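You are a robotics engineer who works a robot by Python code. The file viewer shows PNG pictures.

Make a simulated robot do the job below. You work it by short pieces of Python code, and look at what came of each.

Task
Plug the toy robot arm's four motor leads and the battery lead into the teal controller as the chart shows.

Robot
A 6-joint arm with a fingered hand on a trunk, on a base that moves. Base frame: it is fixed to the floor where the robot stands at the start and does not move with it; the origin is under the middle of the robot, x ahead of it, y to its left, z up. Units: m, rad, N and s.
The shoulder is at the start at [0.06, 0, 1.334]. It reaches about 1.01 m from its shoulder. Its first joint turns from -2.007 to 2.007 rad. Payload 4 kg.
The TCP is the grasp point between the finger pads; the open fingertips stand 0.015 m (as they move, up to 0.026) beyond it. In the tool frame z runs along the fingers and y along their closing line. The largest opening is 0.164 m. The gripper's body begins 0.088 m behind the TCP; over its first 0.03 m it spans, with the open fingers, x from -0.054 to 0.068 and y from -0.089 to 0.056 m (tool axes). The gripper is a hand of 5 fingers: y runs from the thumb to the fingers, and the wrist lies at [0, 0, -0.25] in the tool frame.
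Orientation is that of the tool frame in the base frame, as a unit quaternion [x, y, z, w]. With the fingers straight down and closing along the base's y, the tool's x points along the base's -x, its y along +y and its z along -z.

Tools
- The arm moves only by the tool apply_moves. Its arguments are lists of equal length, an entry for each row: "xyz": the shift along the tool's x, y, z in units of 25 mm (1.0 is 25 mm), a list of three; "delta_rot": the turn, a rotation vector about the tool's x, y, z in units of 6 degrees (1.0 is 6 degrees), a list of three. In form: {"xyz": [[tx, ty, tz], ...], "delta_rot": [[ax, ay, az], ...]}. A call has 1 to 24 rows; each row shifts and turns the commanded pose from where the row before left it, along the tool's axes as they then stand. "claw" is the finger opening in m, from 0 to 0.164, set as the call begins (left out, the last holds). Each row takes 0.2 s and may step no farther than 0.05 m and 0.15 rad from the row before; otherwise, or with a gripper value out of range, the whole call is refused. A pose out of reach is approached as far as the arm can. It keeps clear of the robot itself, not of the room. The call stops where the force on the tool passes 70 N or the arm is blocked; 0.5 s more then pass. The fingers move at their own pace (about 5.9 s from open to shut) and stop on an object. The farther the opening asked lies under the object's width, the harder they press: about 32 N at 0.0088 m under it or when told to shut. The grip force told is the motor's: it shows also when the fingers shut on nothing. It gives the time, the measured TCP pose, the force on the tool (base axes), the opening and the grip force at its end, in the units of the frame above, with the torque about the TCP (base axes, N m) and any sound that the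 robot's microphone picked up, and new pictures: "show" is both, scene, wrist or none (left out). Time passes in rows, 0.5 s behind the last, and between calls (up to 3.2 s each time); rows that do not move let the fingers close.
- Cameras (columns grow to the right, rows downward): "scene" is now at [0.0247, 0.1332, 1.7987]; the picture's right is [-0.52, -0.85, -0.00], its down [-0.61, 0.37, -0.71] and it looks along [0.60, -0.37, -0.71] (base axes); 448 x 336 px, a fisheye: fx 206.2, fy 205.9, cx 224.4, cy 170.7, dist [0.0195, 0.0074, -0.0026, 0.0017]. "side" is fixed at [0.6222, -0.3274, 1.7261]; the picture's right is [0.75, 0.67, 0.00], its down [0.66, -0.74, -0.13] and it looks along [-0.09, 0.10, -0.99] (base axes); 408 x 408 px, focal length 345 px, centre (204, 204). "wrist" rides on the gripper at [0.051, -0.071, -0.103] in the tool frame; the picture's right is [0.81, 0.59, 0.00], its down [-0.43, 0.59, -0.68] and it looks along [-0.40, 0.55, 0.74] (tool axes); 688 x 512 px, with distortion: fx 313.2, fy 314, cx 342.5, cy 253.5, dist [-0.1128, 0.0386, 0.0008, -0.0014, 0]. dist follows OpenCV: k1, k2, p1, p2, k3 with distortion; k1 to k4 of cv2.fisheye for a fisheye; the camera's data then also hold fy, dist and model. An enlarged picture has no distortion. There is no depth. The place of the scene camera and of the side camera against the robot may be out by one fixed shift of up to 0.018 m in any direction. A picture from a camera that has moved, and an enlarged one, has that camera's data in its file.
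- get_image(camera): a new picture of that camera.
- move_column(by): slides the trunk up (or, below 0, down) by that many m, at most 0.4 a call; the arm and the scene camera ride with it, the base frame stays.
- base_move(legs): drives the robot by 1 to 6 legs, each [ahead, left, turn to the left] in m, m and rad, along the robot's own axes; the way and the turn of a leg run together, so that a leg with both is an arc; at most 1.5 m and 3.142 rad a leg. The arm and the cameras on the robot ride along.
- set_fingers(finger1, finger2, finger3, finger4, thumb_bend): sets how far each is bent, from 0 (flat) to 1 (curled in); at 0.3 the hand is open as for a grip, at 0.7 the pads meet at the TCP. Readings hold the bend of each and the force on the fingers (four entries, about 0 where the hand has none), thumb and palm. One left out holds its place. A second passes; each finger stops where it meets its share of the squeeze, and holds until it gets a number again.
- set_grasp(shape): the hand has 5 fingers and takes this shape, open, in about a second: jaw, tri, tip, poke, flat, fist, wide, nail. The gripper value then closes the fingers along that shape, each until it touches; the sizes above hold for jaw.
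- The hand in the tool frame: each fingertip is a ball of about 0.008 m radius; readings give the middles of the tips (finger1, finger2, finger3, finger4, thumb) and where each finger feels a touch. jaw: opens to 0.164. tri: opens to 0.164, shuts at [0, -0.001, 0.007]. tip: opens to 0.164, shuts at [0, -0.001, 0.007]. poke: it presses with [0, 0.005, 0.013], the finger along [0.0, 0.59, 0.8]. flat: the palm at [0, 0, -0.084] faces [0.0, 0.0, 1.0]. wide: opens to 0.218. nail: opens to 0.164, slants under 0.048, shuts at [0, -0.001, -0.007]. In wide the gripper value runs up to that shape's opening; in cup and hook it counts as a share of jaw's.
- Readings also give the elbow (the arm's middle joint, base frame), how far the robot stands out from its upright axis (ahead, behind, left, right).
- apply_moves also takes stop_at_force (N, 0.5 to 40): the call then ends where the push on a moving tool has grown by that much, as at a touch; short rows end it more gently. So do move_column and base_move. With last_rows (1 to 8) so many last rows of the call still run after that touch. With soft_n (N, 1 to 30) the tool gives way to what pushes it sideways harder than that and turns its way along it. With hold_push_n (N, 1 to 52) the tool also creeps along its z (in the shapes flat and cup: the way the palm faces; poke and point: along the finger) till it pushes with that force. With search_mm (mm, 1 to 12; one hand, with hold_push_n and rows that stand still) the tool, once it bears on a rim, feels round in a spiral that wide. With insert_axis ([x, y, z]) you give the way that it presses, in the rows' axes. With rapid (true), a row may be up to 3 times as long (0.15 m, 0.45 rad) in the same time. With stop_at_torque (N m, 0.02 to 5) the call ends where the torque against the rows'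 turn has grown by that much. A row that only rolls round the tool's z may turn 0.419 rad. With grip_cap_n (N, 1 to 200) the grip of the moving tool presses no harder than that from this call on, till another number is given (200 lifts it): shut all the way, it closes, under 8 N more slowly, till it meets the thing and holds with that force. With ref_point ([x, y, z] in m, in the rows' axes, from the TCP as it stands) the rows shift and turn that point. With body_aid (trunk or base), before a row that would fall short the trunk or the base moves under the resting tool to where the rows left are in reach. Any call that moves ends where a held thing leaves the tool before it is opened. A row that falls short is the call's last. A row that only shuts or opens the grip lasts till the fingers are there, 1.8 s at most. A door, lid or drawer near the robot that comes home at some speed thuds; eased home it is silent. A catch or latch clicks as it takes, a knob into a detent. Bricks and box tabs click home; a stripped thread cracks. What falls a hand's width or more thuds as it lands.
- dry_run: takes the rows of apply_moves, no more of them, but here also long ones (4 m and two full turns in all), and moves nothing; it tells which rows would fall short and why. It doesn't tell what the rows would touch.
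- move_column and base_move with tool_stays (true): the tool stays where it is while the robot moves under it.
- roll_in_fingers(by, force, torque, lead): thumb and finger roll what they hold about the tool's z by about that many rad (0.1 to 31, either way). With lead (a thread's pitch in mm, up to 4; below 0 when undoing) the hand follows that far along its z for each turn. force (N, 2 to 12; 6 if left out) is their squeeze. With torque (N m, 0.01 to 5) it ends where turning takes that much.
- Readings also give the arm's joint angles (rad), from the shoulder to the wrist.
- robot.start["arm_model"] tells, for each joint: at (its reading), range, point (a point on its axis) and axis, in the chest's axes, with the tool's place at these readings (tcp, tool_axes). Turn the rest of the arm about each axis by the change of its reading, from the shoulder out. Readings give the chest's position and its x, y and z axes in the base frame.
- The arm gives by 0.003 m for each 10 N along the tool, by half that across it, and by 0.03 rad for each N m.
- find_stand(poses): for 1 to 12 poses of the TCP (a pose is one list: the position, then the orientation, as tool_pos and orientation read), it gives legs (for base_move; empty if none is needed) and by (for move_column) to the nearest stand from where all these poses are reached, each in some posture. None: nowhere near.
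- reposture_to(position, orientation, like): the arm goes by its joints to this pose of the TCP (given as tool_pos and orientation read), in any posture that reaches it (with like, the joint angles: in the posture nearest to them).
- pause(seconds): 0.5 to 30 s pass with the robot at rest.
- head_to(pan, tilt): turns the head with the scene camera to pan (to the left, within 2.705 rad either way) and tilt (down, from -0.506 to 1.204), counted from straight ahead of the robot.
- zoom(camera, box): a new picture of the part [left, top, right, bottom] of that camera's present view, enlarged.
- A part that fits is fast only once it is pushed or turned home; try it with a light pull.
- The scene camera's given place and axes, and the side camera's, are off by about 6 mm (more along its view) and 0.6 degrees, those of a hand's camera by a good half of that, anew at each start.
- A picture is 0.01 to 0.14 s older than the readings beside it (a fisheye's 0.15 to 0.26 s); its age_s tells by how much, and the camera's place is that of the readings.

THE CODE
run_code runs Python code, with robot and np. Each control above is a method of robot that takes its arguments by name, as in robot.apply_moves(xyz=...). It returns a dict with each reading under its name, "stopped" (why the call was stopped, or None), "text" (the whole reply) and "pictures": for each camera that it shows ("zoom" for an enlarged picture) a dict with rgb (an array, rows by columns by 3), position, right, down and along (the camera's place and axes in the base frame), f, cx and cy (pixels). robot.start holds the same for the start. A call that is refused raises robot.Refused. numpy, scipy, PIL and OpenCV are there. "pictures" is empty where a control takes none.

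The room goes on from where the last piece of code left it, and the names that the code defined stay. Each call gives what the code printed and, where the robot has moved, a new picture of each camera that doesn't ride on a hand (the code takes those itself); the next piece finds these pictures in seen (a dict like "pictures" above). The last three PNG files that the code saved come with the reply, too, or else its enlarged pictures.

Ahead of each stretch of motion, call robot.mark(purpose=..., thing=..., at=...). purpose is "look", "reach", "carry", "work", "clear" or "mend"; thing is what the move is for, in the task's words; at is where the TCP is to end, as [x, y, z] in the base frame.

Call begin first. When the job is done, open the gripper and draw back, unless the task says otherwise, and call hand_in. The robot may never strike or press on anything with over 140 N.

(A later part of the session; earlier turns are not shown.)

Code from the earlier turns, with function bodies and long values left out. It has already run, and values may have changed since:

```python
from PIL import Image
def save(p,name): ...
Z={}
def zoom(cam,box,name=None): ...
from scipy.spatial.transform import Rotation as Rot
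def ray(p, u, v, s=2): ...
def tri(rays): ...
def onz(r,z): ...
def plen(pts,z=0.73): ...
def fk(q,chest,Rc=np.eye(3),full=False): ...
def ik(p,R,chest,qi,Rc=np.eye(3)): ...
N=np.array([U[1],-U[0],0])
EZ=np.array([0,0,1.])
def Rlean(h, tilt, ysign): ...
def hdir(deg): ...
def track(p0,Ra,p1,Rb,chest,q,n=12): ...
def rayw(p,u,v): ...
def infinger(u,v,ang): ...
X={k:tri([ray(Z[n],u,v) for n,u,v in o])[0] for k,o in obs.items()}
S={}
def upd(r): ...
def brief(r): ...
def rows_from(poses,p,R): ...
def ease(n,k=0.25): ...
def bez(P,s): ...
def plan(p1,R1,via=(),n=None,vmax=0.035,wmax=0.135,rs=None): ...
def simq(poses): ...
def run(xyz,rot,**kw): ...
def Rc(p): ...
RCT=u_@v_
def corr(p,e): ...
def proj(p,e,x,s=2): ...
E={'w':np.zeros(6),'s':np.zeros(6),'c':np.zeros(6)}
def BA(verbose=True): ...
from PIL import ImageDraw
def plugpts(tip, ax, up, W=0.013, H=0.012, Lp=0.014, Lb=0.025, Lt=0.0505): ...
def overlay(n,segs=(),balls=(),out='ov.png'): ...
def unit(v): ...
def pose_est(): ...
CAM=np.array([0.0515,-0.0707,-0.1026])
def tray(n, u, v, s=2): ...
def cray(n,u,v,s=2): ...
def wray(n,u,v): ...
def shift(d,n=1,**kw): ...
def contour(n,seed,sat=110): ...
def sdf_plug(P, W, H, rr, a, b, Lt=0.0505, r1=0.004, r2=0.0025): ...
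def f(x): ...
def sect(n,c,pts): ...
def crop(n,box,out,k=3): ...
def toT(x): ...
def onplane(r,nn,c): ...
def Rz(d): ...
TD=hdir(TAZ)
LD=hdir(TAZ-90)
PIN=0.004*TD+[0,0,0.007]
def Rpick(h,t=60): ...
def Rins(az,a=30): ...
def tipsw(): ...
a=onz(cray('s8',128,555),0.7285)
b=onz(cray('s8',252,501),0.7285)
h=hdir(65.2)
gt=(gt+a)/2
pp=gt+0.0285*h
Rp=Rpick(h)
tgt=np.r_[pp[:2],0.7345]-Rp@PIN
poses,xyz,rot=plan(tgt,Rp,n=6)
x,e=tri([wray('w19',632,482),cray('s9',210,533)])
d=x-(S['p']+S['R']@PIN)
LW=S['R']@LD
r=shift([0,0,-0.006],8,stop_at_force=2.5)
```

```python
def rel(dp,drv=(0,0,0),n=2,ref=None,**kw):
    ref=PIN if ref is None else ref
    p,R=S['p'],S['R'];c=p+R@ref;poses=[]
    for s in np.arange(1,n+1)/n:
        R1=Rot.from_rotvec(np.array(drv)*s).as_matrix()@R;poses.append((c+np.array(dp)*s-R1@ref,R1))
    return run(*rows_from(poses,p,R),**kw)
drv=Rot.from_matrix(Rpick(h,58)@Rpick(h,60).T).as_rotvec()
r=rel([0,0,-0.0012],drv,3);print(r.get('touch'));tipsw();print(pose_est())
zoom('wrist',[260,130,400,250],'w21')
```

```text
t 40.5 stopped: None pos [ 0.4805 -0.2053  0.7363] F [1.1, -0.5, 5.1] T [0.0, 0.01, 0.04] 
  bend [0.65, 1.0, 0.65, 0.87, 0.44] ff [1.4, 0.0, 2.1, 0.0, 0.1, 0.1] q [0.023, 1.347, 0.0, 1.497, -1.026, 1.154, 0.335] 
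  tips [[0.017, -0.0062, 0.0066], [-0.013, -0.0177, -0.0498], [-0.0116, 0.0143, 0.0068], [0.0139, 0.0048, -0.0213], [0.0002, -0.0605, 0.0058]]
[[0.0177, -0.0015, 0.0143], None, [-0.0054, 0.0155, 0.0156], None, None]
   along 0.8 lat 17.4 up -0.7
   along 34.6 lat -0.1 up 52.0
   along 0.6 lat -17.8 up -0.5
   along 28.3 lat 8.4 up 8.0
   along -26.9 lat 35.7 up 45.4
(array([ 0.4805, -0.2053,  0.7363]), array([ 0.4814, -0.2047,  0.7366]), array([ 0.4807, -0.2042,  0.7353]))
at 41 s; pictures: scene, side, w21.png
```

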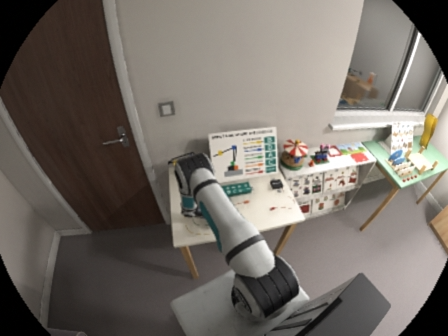

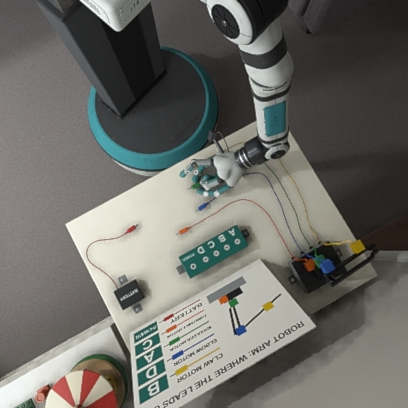

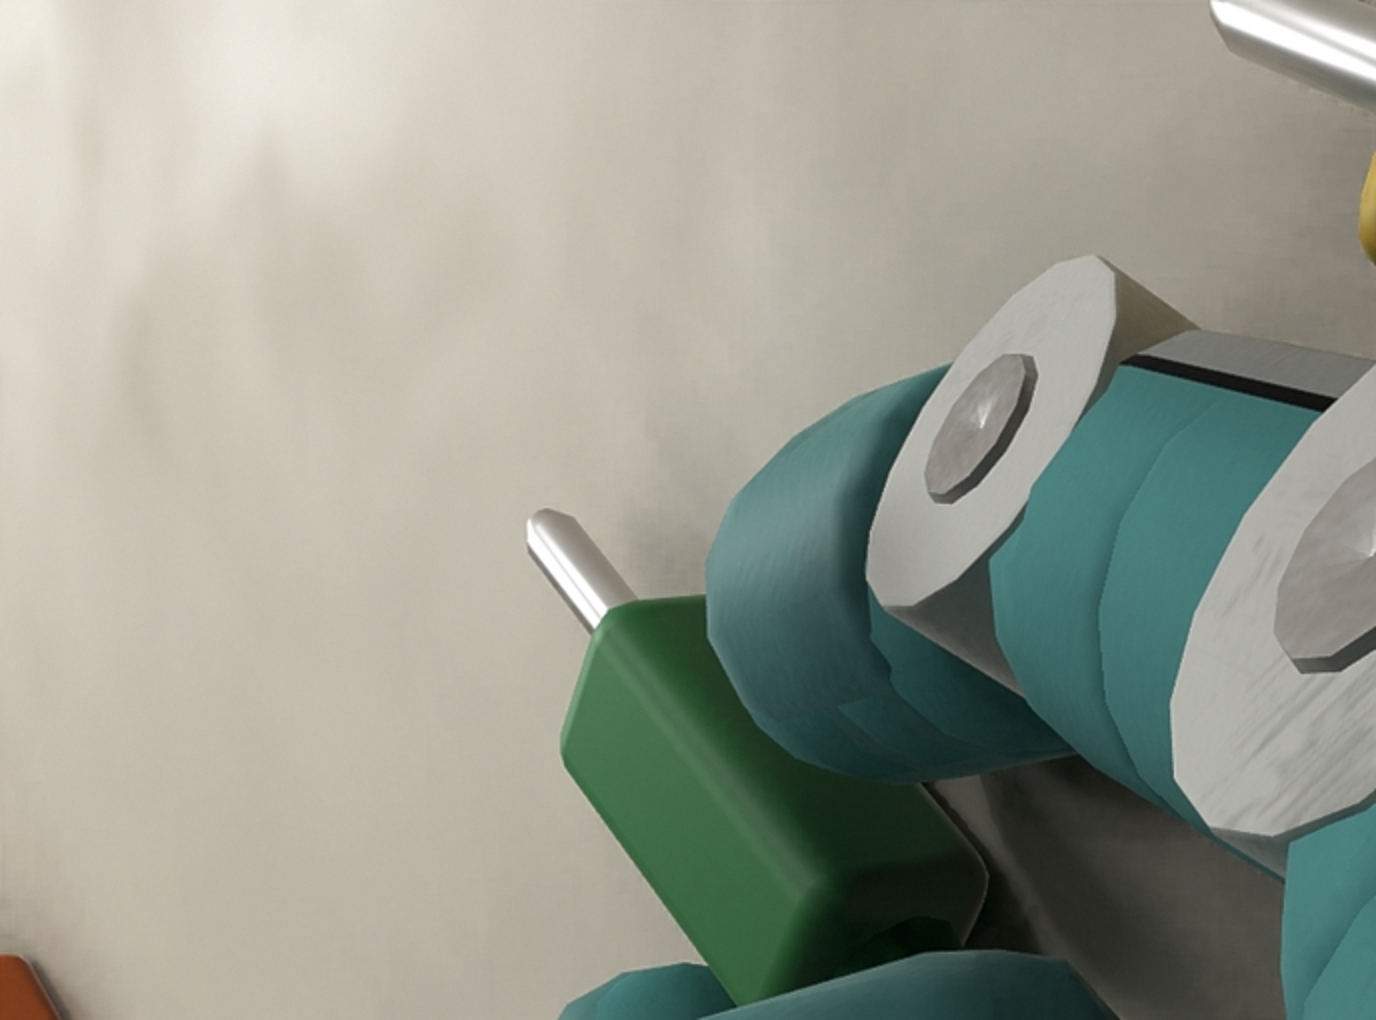

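```python
r=upd(robot.set_fingers(finger1=0.73,finger3=0.73));brief(r);print(r.get('touch'),r['gripper_force']);tipsw()
zoom('wrist',[260,130,400,250],'w22')
r=upd(robot.pause(seconds=1.0));brief(r);print(r.get('touch'),r['gripper_force']);tipsw()
zoom('wrist',[260,130,400,250],'w23');zoom('side',[170,145,238,213],'s11')
```

```text
t 41.5 stopped: None pos [ 0.4821 -0.2044  0.7361] F [0.57, 0.63, 4.47] T [-0.03, 0.02, -0.01] 
  bend [0.67, 1.0, 0.67, 0.87, 0.44] ff [4.2, 0.0, 5.2, 0.0, 0.1, 0.1] q [0.021, 1.347, 0.0, 1.497, -1.026, 1.155, 0.333] 
  tips [[0.013, -0.0043, 0.008], [-0.0118, -0.0177, -0.0479], [-0.0064, 0.0109, 0.0082], [0.0139, 0.0048, -0.0213], [0.0002, -0.0605, 0.0058]]
[[0.0106, 0.0005, 0.012], None, [-0.0017, 0.0105, 0.0126], None, None] 4.6
   along -0.8 lat 13.0 up -0.7
   along 33.5 lat 0.9 up 50.3
   along -0.4 lat -11.6 up -1.5
   along 28.3 lat 8.4 up 8.0
   along -26.9 lat 35.7 up 45.5
t 42.6 stopped: None pos [ 0.4821 -0.2045  0.7361] F [0.72, 1.0, 4.91] T [-0.04, -0.01, 0.02] 
  bend [0.67, 1.0, 0.67, 0.87, 0.44] ff [4.2, 0.0, 5.1, 0.0, 0.1, 0.0] q [0.021, 1.347, 0.0, 1.497, -1.026, 1.155, 0.335] 
  tips [[0.013, -0.0043, 0.008], [-0.0118, -0.0177, -0.0479], [-0.0064, 0.0097, 0.0086], [0.0139, 0.0048, -0.0213], [0.0002, -0.0605, 0.0058]]
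[[0.0109, 0.0, 0.0124], None, [-0.002, 0.0097, 0.0133], None, None] 4.2
   along -0.8 lat 13.0 up -0.7
   along 33.5 lat 0.9 up 50.3
   along -1.3 lat -10.9 up -0.9
   along 28.3 lat 8.4 up 8.0
   along -26.9 lat 35.7 up 45.5
at 43 s; pictures: scene, side, w22.png, w23.png, s11.png
```

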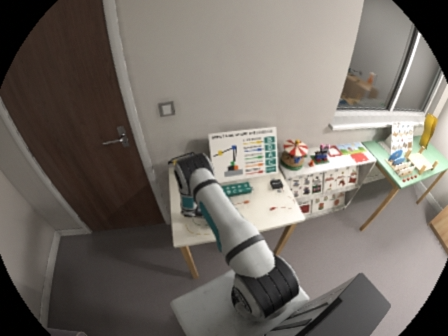

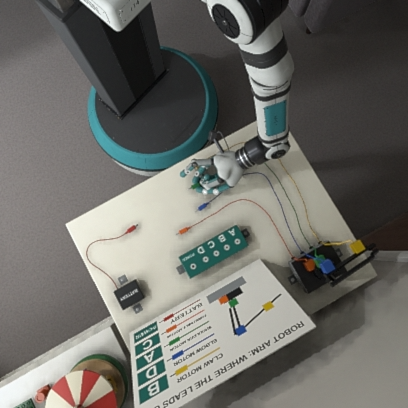

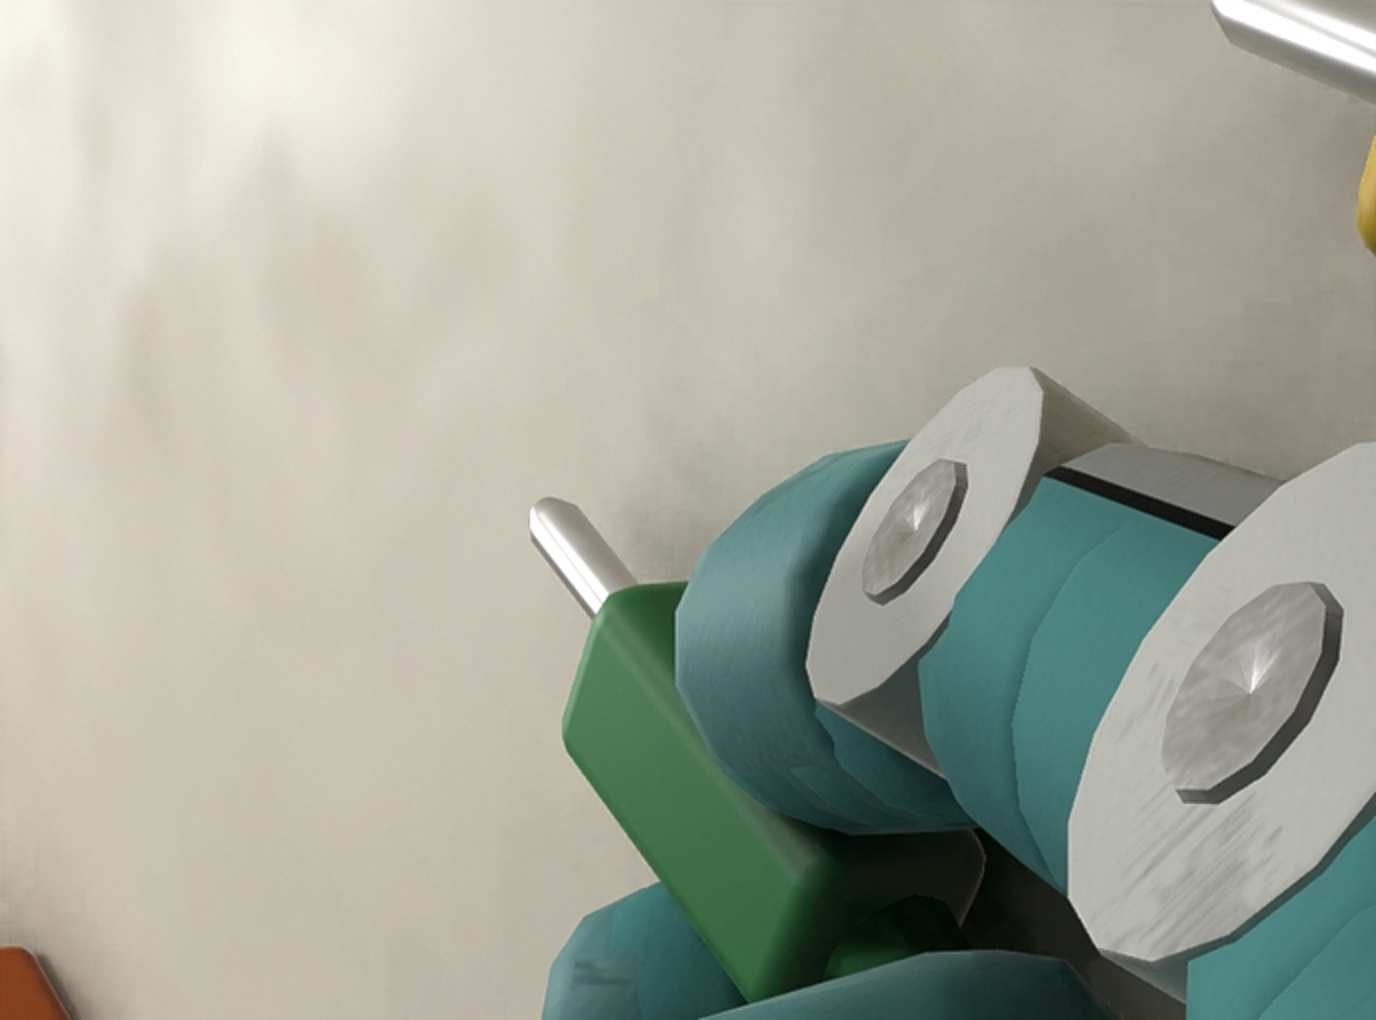

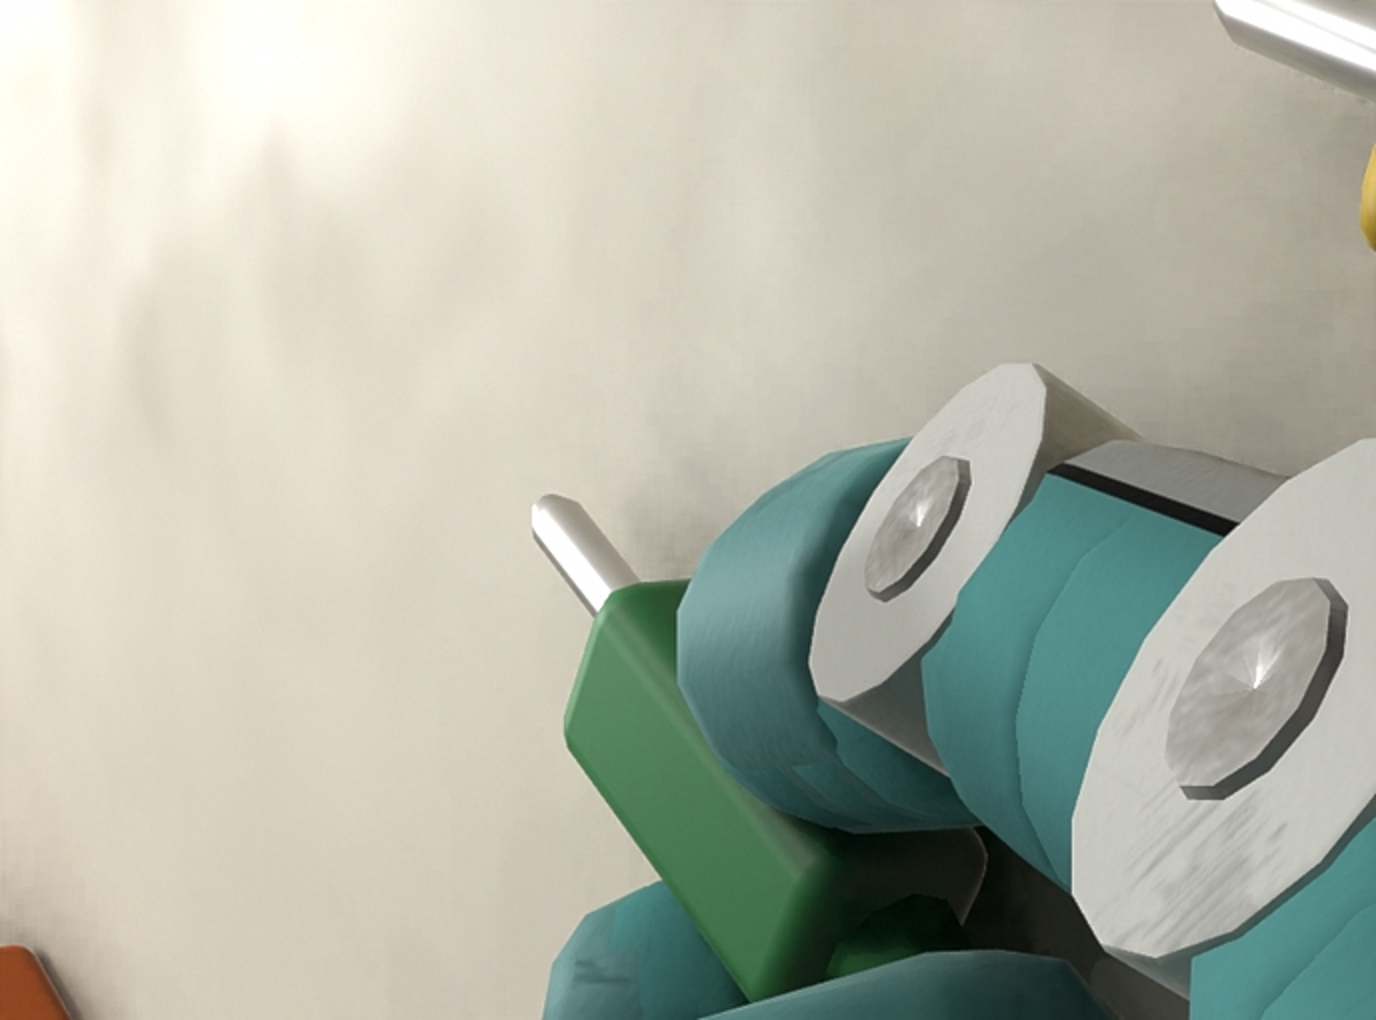

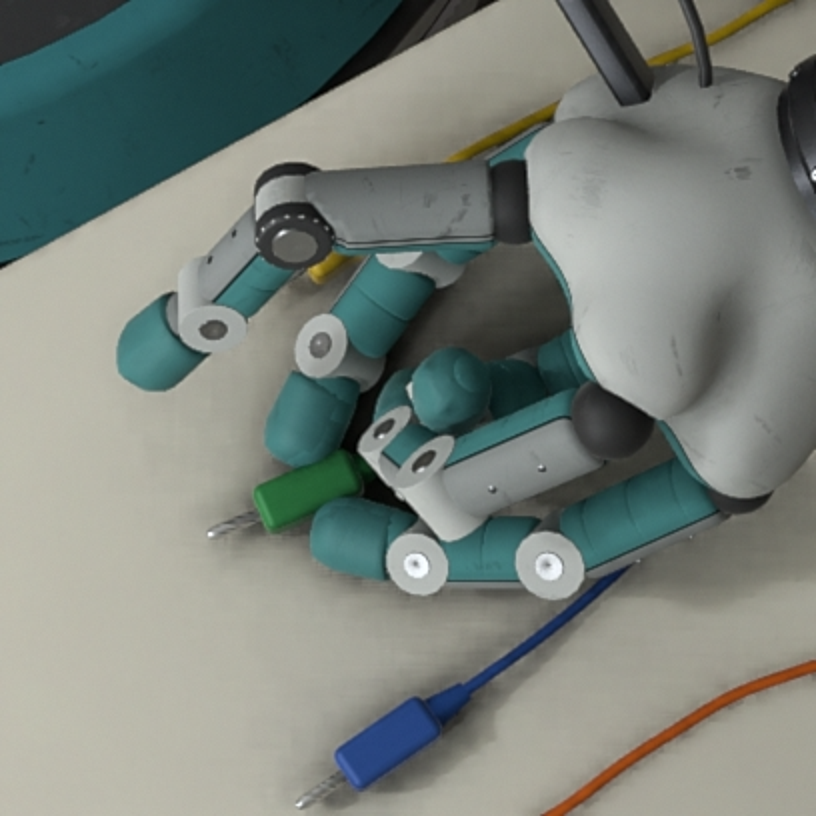

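```python
r=upd(robot.set_fingers(finger1=0.74,finger3=0.74));brief(r);print(r.get('touch'),r['gripper_force']);tipsw()
zoom('wrist',[260,130,400,250],'w24')
r=shift([0,0,0.004],5);print(r.get('touch'),r['gripper_force']);tipsw()
zoom('wrist',[260,130,400,250],'w25');zoom('side',[170,145,238,213],'s11')
```

```text
t 43.5 stopped: None pos [ 0.4806 -0.2054  0.7342] F [0.27, 0.62, 2.35] T [0.04, -0.03, 0.01] 
  bend [0.68, 1.0, 0.68, 0.87, 0.44] ff [9.0, 0.0, 8.9, 0.0, 0.0, 0.1] q [0.023, 1.347, 0.0, 1.499, -1.026, 1.152, 0.335] 
  tips [[0.0098, -0.0057, 0.0082], [-0.0116, -0.0177, -0.049], [-0.008, 0.0076, 0.0077], [0.0139, 0.0048, -0.0213], [0.0002, -0.0605, 0.0058]]
[[0.0065, -0.0022, 0.0069], None, [-0.0037, 0.0052, 0.0078], None, None] 8.7
   along -2.6 lat 11.3 up 1.8
   along 34.5 lat 1.0 up 50.8
   along -1.9 lat -10.9 up 1.8
   along 28.3 lat 8.4 up 8.0
   along -26.8 lat 35.7 up 45.5
t 44.9 stopped: None pos [ 0.4814 -0.2047  0.7386] F [0.1, 0.4, 0.1] T [0.01, 0.01, 0.01] 
  bend [0.68, 1.0, 0.68, 0.87, 0.44] ff [8.7, 0.0, 8.7, 0.0, 0.0, 0.1] q [0.023, 1.339, 0.0, 1.508, -1.028, 1.154, 0.335] 
  tips [[0.0098, -0.0057, 0.0082], [-0.0124, -0.0183, -0.0474], [-0.008, 0.0076, 0.0077], [0.0139, 0.0048, -0.0213], [0.0002, -0.0605, 0.0058]]
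[[0.0062, -0.0023, 0.0067], None, [-0.0042, 0.0058, 0.0067], None, None] 8.4
   along -2.6 lat 11.3 up 1.8
   along 32.6 lat 0.7 up 50.8
   along -1.9 lat -10.9 up 1.8
   along 28.3 lat 8.4 up 8.0
   along -26.9 lat 35.7 up 45.6
at 45 s; pictures: scene, side, w24.png, w25.png, s11.png
```

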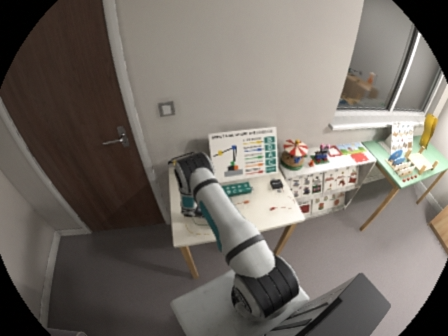

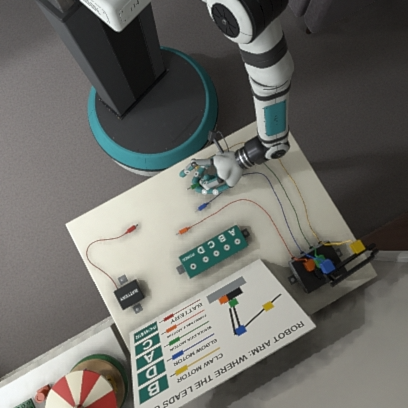

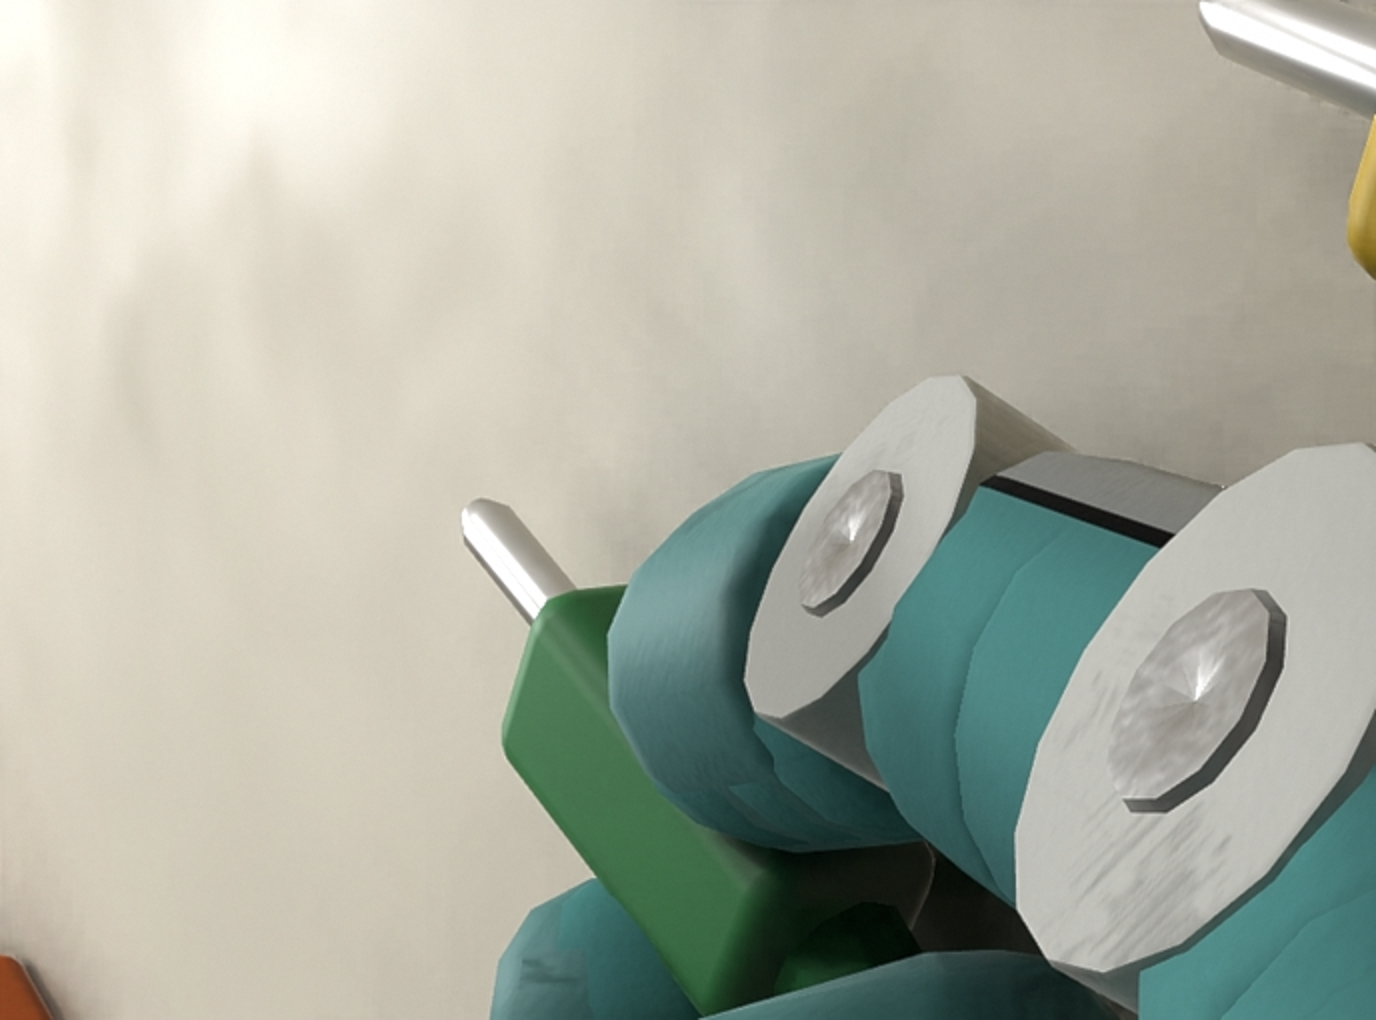

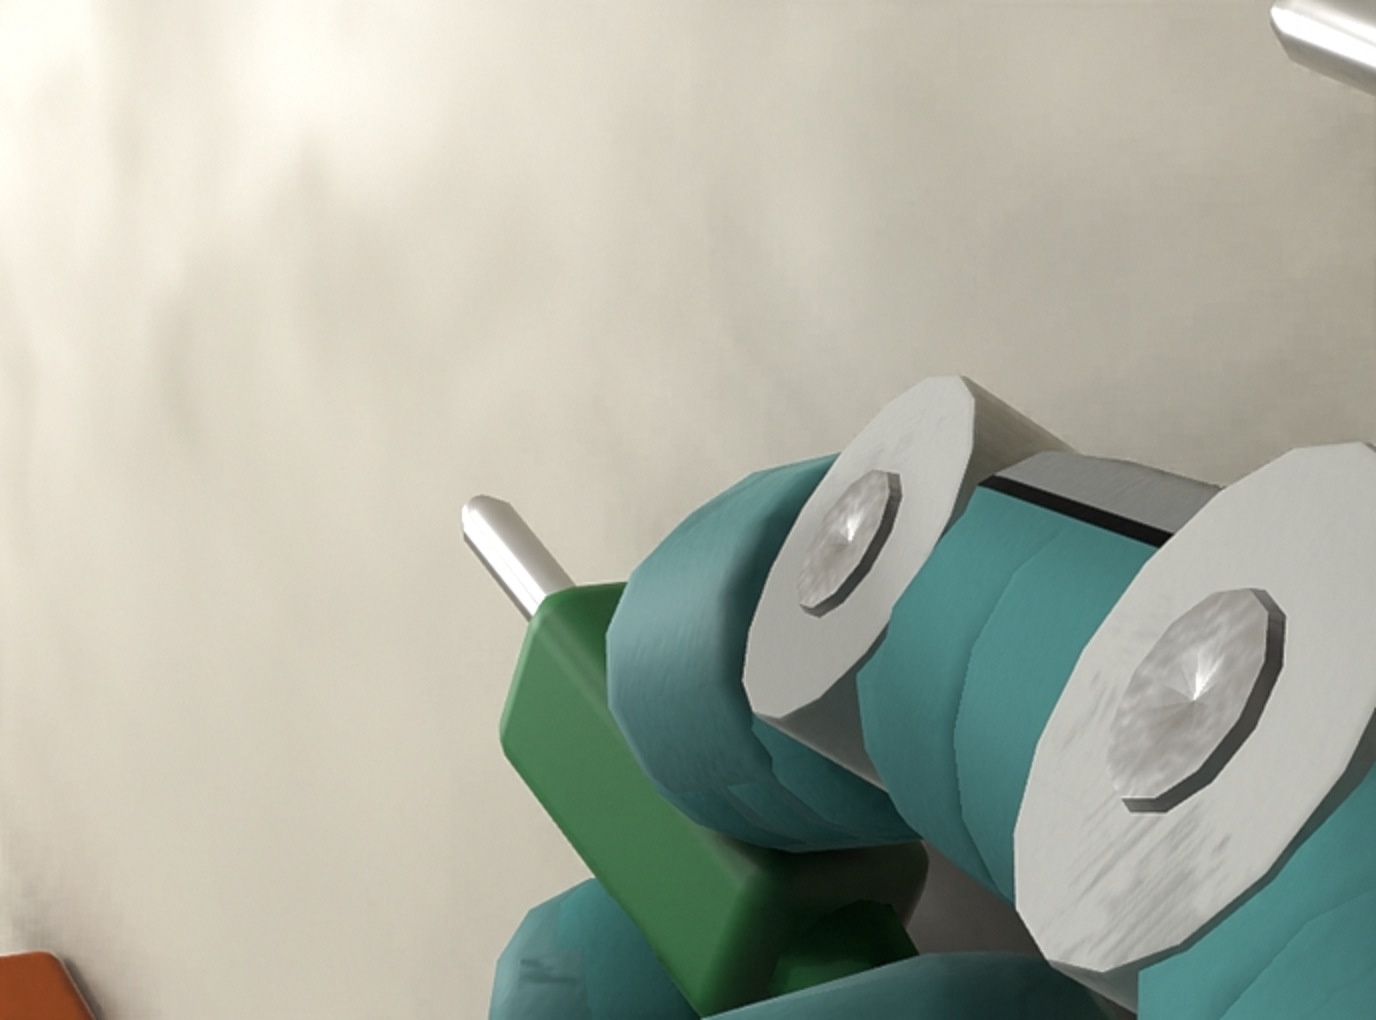

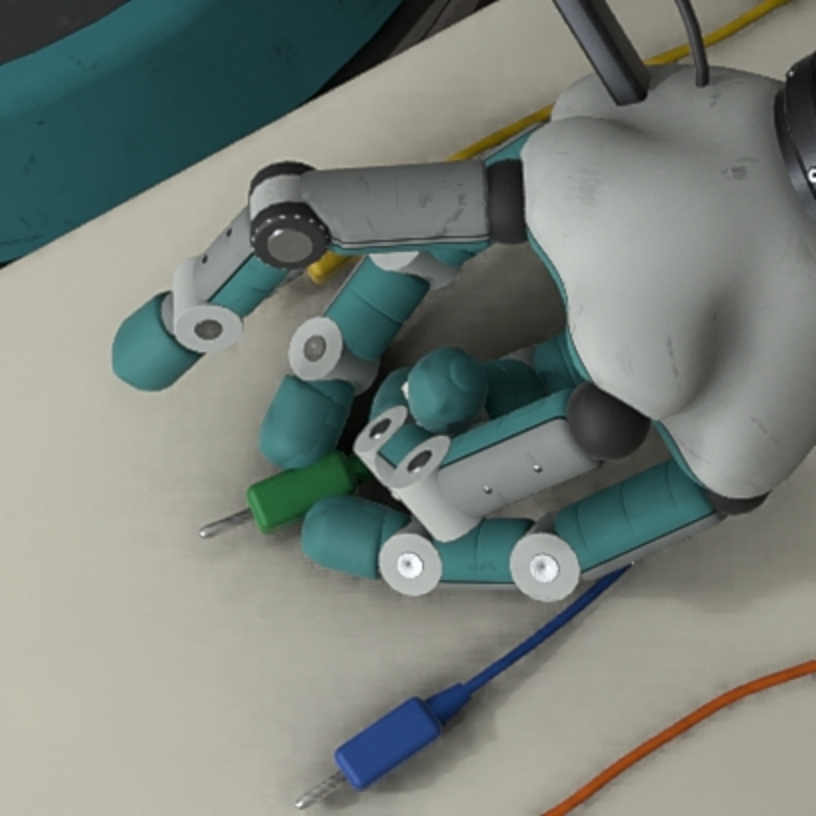

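```python
pose_est()
x,e=tri([wray('w25',471,502),cray('s11',201,535)]);x=toT(x);print('tip tri',x,e,'lat',x@LD)
def inhand(n,tip,base,lat=0.0):
    a=onplane(tray(n,*tip),LD,lat);b=onplane(tray(n,*base),LD,lat);ax=unit(a-b)
    print(n,'tip t %.1f z %.1f'%(a@TD*1000,a[2]*1000),'alpha %.1f'%np.degrees(np.arctan2(-ax@TD,ax[2])));return a,ax
for lat in [-0.001,0,0.001]:
    inhand('w23',(540,501),(618,598),lat);inhand('w25',(471,502),(554,603),lat)
def axis_of(al):return -np.sin(np.radians(al))*TD+np.cos(np.radians(al))*EZ
def tproj(n,x,s=2):
    p=Z[n];e=E['w'];R=RCT@Rot.from_rotvec(e[3:]).as_matrix();d=R.T@(x-CAM-RCT@e[:3]);return np.array([p['cx']+p['f']*d[0]/d[2],p['cy']+p['f']*d[1]/d[2]])*s
def ovt(n,segs,out):
    p=Z[n];im=Image.fromarray(p['rgb']);im=im.resize((im.width*2,im.height*2),Image.BICUBIC);d=ImageDraw.Draw(im)
    for a,b in segs:d.line([tuple(tproj(n,a)),tuple(tproj(n,b))],fill=(255,0,255),width=1)
    im.save(out)
TIP,_=inhand('w25',(471,502),(554,603),0);al=33
ovt('w25',plugpts(TIP,-axis_of(al),-TD,W=0.012,H=0.011,Lp=0.0145,Lb=0.0245),'ov1.png')
Ri=Rins(-155,al);tgt=X['A']+[0,0,0.015]-Ri@TIP
poses,xyz,rot=plan(tgt,Ri,via=[S['p']+[0,0,0.09],tgt+[-0.05,0.0,0.035]],vmax=0.02,wmax=0.11,rs=lambda s:np.clip((s-0.06)/0.9,0,1))
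print(simq(poses).round(3))
th=np.array(S['r']['fingertips'][4])
print(np.array([[(p+R@th)@N-X['A']@N,(p+R@th)[2],(p+R@TIP)@N-X['A']@N,(p+R@TIP)[2]] for p,R in poses]).round(3))
```

```text
tip tri [-0.0114 -0.0113  0.0323] [np.float64(0.1), np.float64(0.1)] lat -0.0025937907069298245
w23 tip t -11.9 z 32.2 alpha 33.2
w25 tip t -16.0 z 29.9 alpha 34.7
w23 tip t -12.0 z 30.5 alpha 33.2
w25 tip t -16.1 z 28.3 alpha 34.7
w23 tip t -12.2 z 28.8 alpha 33.2
w25 tip t -16.1 z 26.6 alpha 34.7
w25 tip t -16.1 z 28.3 alpha 34.7
[[ 0.481 -0.205  0.742  0.023  1.333  1.514 -1.027  1.154  0.331  0.   ]
 [ 0.481 -0.205  0.748  0.024  1.318  1.525 -1.026  1.155  0.328  0.   ]
 [ 0.482 -0.205  0.756  0.026  1.295  1.542 -1.023  1.152  0.324  0.   ]
 [ 0.485 -0.206  0.765  0.047  1.232  1.592 -1.004  1.089  0.329  0.   ]
 [ 0.491 -0.208  0.776  0.076  1.16   1.641 -0.976  1.011  0.326  0.   ]
 [ 0.499 -0.211  0.786  0.111  1.093  1.68  -0.94   0.93   0.31   0.   ]
 [ 0.508 -0.214  0.795  0.148  1.036  1.705 -0.894  0.85   0.282  0.   ]
 [ 0.519 -0.218  0.802  0.187  0.99   1.719 -0.834  0.773  0.239  0.   ]
 [ 0.532 -0.221  0.809  0.227  0.954  1.723 -0.759  0.699  0.182  0.   ]
 [ 0.545 -0.226  0.813  0.268  0.929  1.718 -0.663  0.629  0.106  0.   ]
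 [ 0.56  -0.23   0.817  0.308  0.914  1.706 -0.543  0.565  0.008  0.   ]
 [ 0.575 -0.234  0.819  0.347  0.909  1.689 -0.394  0.508 -0.115  0.   ]
 [ 0.59  -0.238  0.82   0.385  0.912  1.668 -0.212  0.461 -0.268  0.   ]
 [ 0.604 -0.242  0.82   0.422  0.923  1.643  0.002  0.428 -0.45   0.   ]
 [ 0.619 -0.246  0.819  0.457  0.942  1.616  0.242  0.412 -0.655  0.   ]
 [ 0.633 -0.249  0.817  0.489  0.967  1.588  0.493  0.414 -0.867  0.   ]
 [ 0.646 -0.252  0.814  0.519  0.998  1.56   0.736  0.435 -1.069  0.   ]
 [ 0.658 -0.254  0.81   0.545  1.031  1.535  0.939  0.469 -1.234  0.   ]
 [ 0.666 -0.255  0.807  0.564  1.061  1.515  1.085  0.504 -1.348  0.   ]
 [ 0.671 -0.255  0.804  0.573  1.082  1.498  1.159  0.528 -1.401  0.   ]
 [ 0.675 -0.255  0.802  0.57   1.093  1.482  1.152  0.528 -1.391  0.   ]
 [ 0.676 -0.255  0.8    0.569  1.098  1.475  1.149  0.529 -1.386  0.   ]]
[[-0.241  0.781 -0.206  0.741]
 [-0.241  0.786 -0.205  0.747]
 [-0.24   0.794 -0.204  0.754]
 [-0.238  0.8   -0.202  0.761]
 [-0.235  0.807 -0.197  0.769]
 [-0.229  0.812 -0.189  0.777]
 [-0.221  0.816 -0.18   0.782]
 [-0.211  0.818 -0.168  0.787]
 [-0.2    0.819 -0.155  0.79 ]
 [-0.187  0.819 -0.141  0.792]
 [-0.173  0.817 -0.126  0.793]
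 [-0.159  0.815 -0.11   0.793]
 [-0.144  0.811 -0.094  0.793]
 [-0.129  0.806 -0.078  0.791]
 [-0.114  0.801 -0.062  0.789]
 [-0.099  0.795 -0.047  0.785]
 [-0.085  0.788 -0.032  0.782]
 [-0.073  0.782 -0.02   0.778]
 [-0.064  0.776 -0.011  0.774]
 [-0.058  0.772 -0.005  0.771]
 [-0.055  0.77  -0.002  0.769]
 [-0.053  0.769  0.     0.768]]
at 45 s; pictures: ov1.png
```

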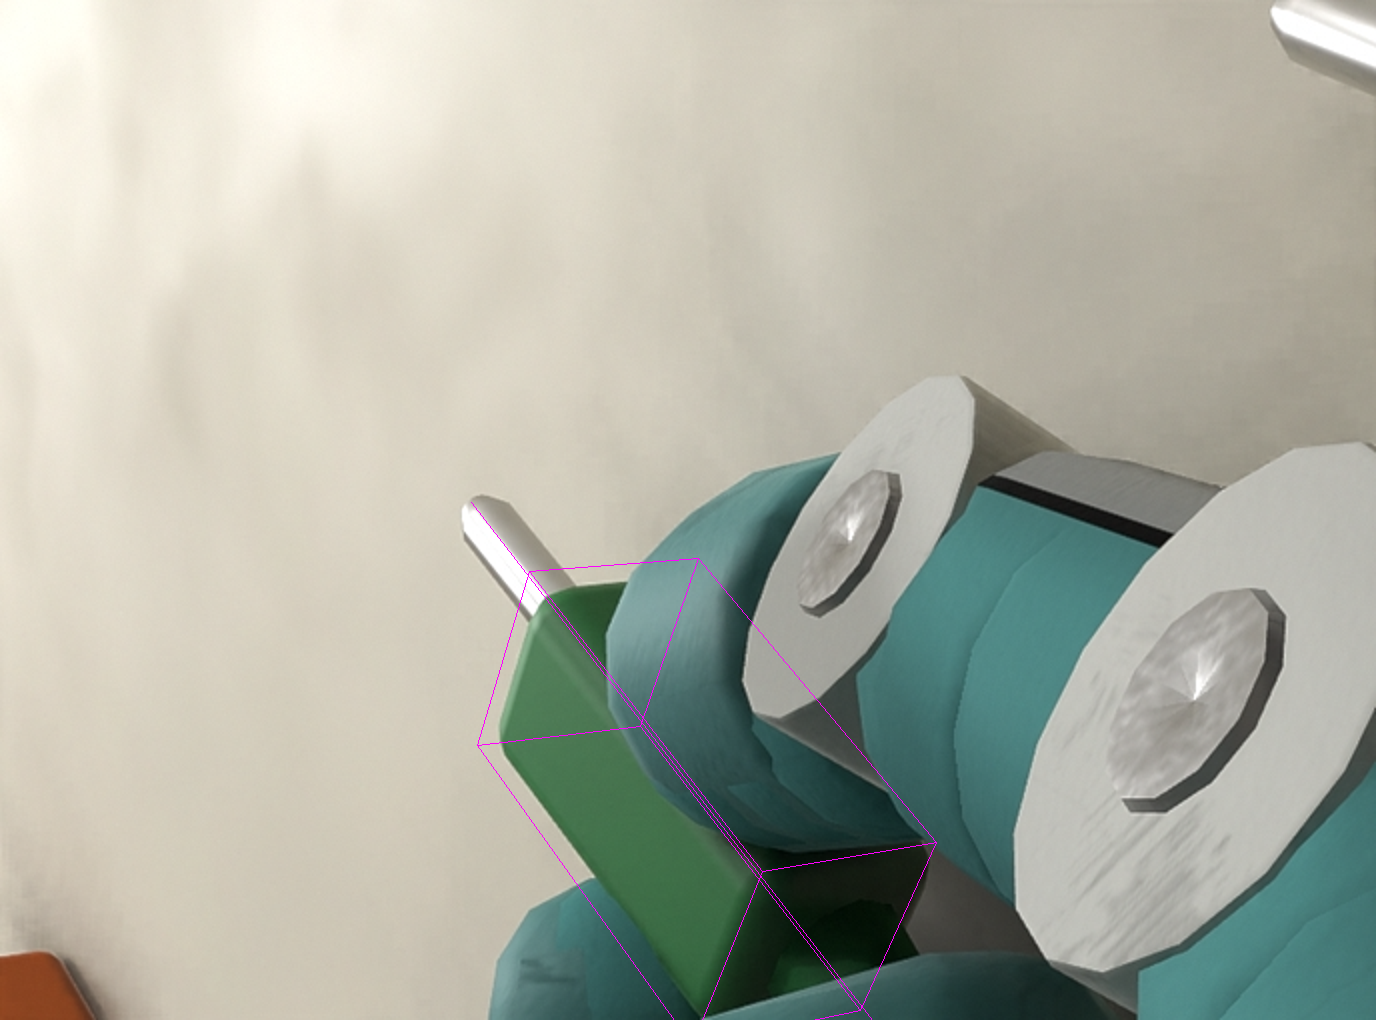

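```python
TIP=x.copy();al=34
Ri=Rins(-158,al);tgt=X['A']+[0,0,0.012]-Ri@TIP
robot.mark(purpose='carry',thing='green shoulder motor lead plug to socket A',at=tgt.tolist())
r=upd(robot.set_fingers(thumb_bend=0.4));brief(r);pose_est()
if min(r['finger forces'][0],r['finger forces'][2])>6:
    poses,xyz,rot=plan(tgt,Ri,via=[S['p']+[0,0,0.09],tgt+[-0.05,0.0,0.04]],vmax=0.02,wmax=0.11,rs=lambda s:np.clip((s-0.06)/0.9,0,1))
    r=run(xyz,rot);print(r.get('touch'));print(tgt,pose_est())
zoom('wrist',[250,120,390,240],'w26');save(S['w'],'w.png');zoom('side',[200,205,268,273],'s12')
```

```text
t 45.8 stopped: None pos [ 0.4813 -0.2047  0.7385] F [-0.02, -0.19, -0.03] T [-0.01, -0.01, -0.02] 
  bend [0.68, 1.0, 0.68, 0.87, 0.41] ff [8.7, 0.1, 8.7, 0.0, 0.0, 0.1] q [0.023, 1.339, 0.0, 1.508, -1.028, 1.154, 0.335] 
  tips [[0.0098, -0.0057, 0.0082], [-0.0124, -0.0183, -0.0474], [-0.008, 0.0076, 0.0077], [0.0139, 0.0048, -0.0213], [0.0, -0.0706, 0.0058]]
t 51.3 stopped: None pos [ 0.671  -0.2538  0.8001] F [-0.1, 0.1, -0.6] T [-0.01, -0.01, 0.0] 
  bend [0.68, 1.0, 0.68, 0.87, 0.41] ff [8.6, 0.0, 8.5, 0.1, 0.0, 0.0] q [0.567, 1.077, 0.0, 1.529, 1.279, 0.497, -1.468] 
  tips [[0.0098, -0.0057, 0.0082], [-0.0124, -0.0183, -0.0474], [-0.008, 0.0076, 0.0077], [0.0139, 0.0048, -0.0213], [0.0, -0.0706, 0.0058]]
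[[0.0069, -0.0016, 0.0066], None, [-0.0041, 0.0037, 0.0071], None, None]
[ 0.6725 -0.2538  0.8006] (array([ 0.671 , -0.2538,  0.8001]), array([ 0.6718, -0.2534,  0.8007]), array([ 0.671 , -0.2546,  0.8003]))
at 51 s; pictures: scene, side, w26.png, w.png, s12.png
```

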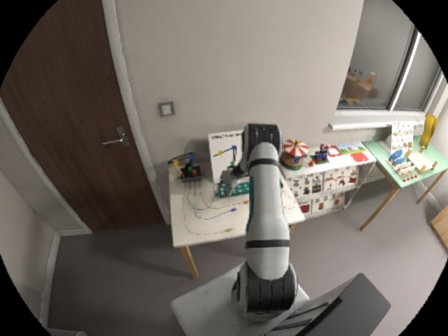

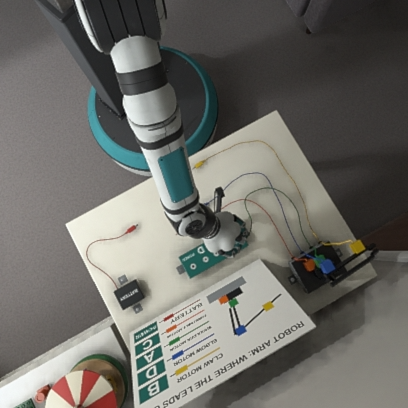

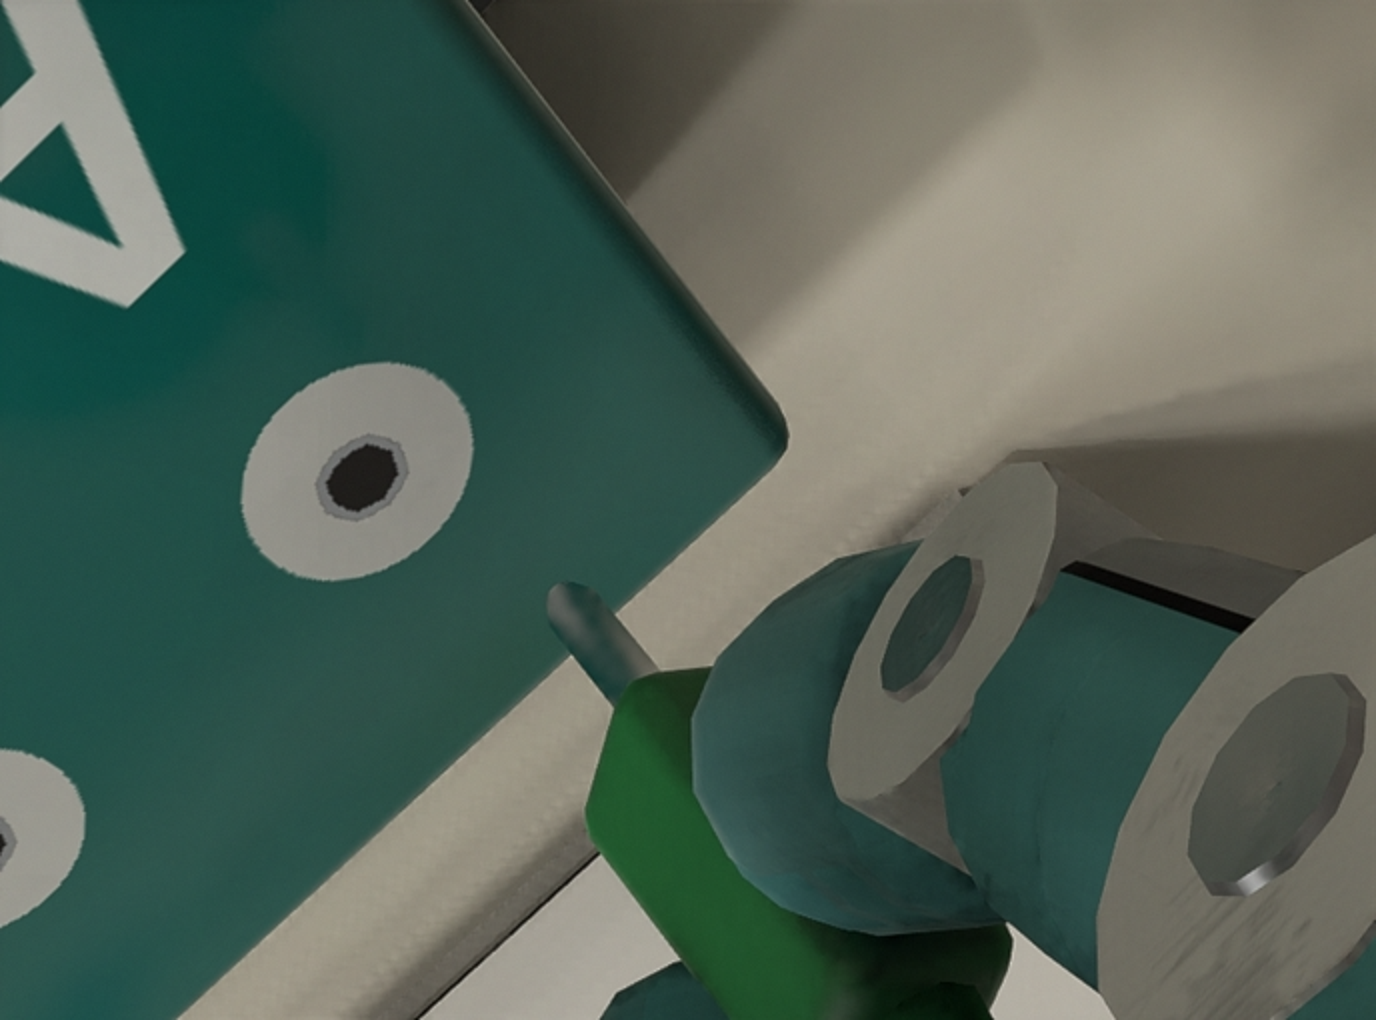

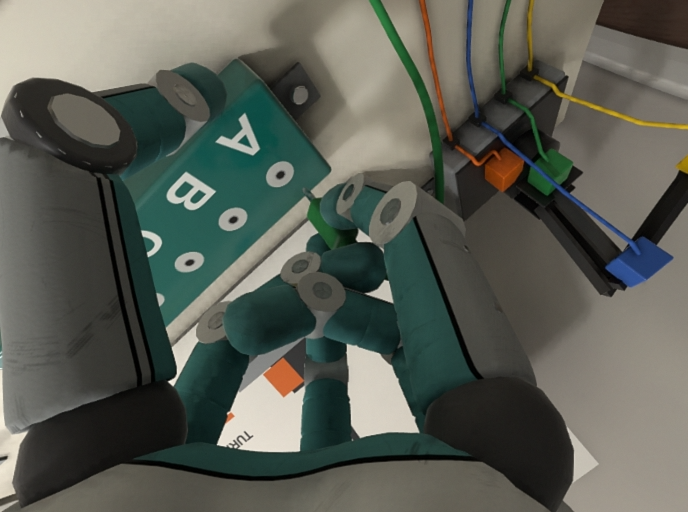

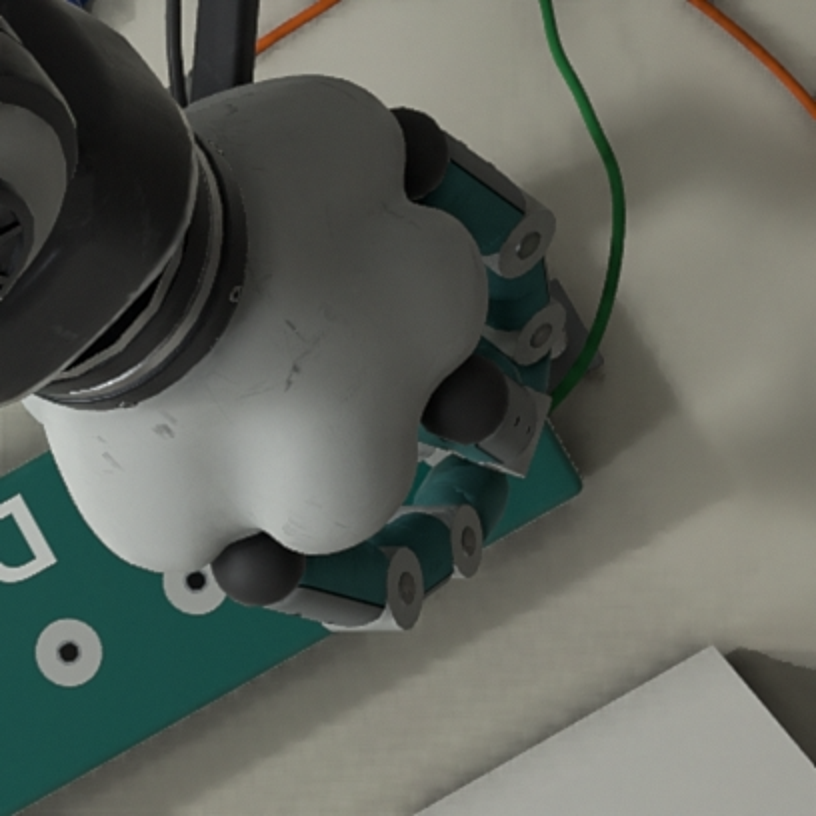

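```python
zoom('wrist',[160,140,330,290],'w27');zoom('scene',[205,165,255,205],'c4');zoom('wrist',[280,165,350,220],'w28')
for k in 'ABC':print(k,proj(Z['w27'],E['w'],X[k])[0],proj(Z['c4'],E['c'],X[k])[0])
print(tproj('w26',TIP),proj(Z['c4'],E['c'],S['p']+S['R']@TIP)[0])
print(S['r']['chest position'],S['r']['chest axes'],Z['c4']['position'])
```

```text
A [1041.6525  254.4306] [318.8475 516.8479]
B [737.3021 538.3441] [412.5535 501.5325]
C [447.5071 810.4018] [505.0525 486.0954]
[558.587  589.8726] [320.7171 497.6341]
[0.0019, -0.0006, 1.2026] [[1.0, 0.0, -0.0018], [0.0, 1.0, 0.0004], [0.0018, -0.0004, 1.0]] [0.0269 0.1338 1.6687]
at 51 s; pictures: w27.png, c4.png, w28.png
```

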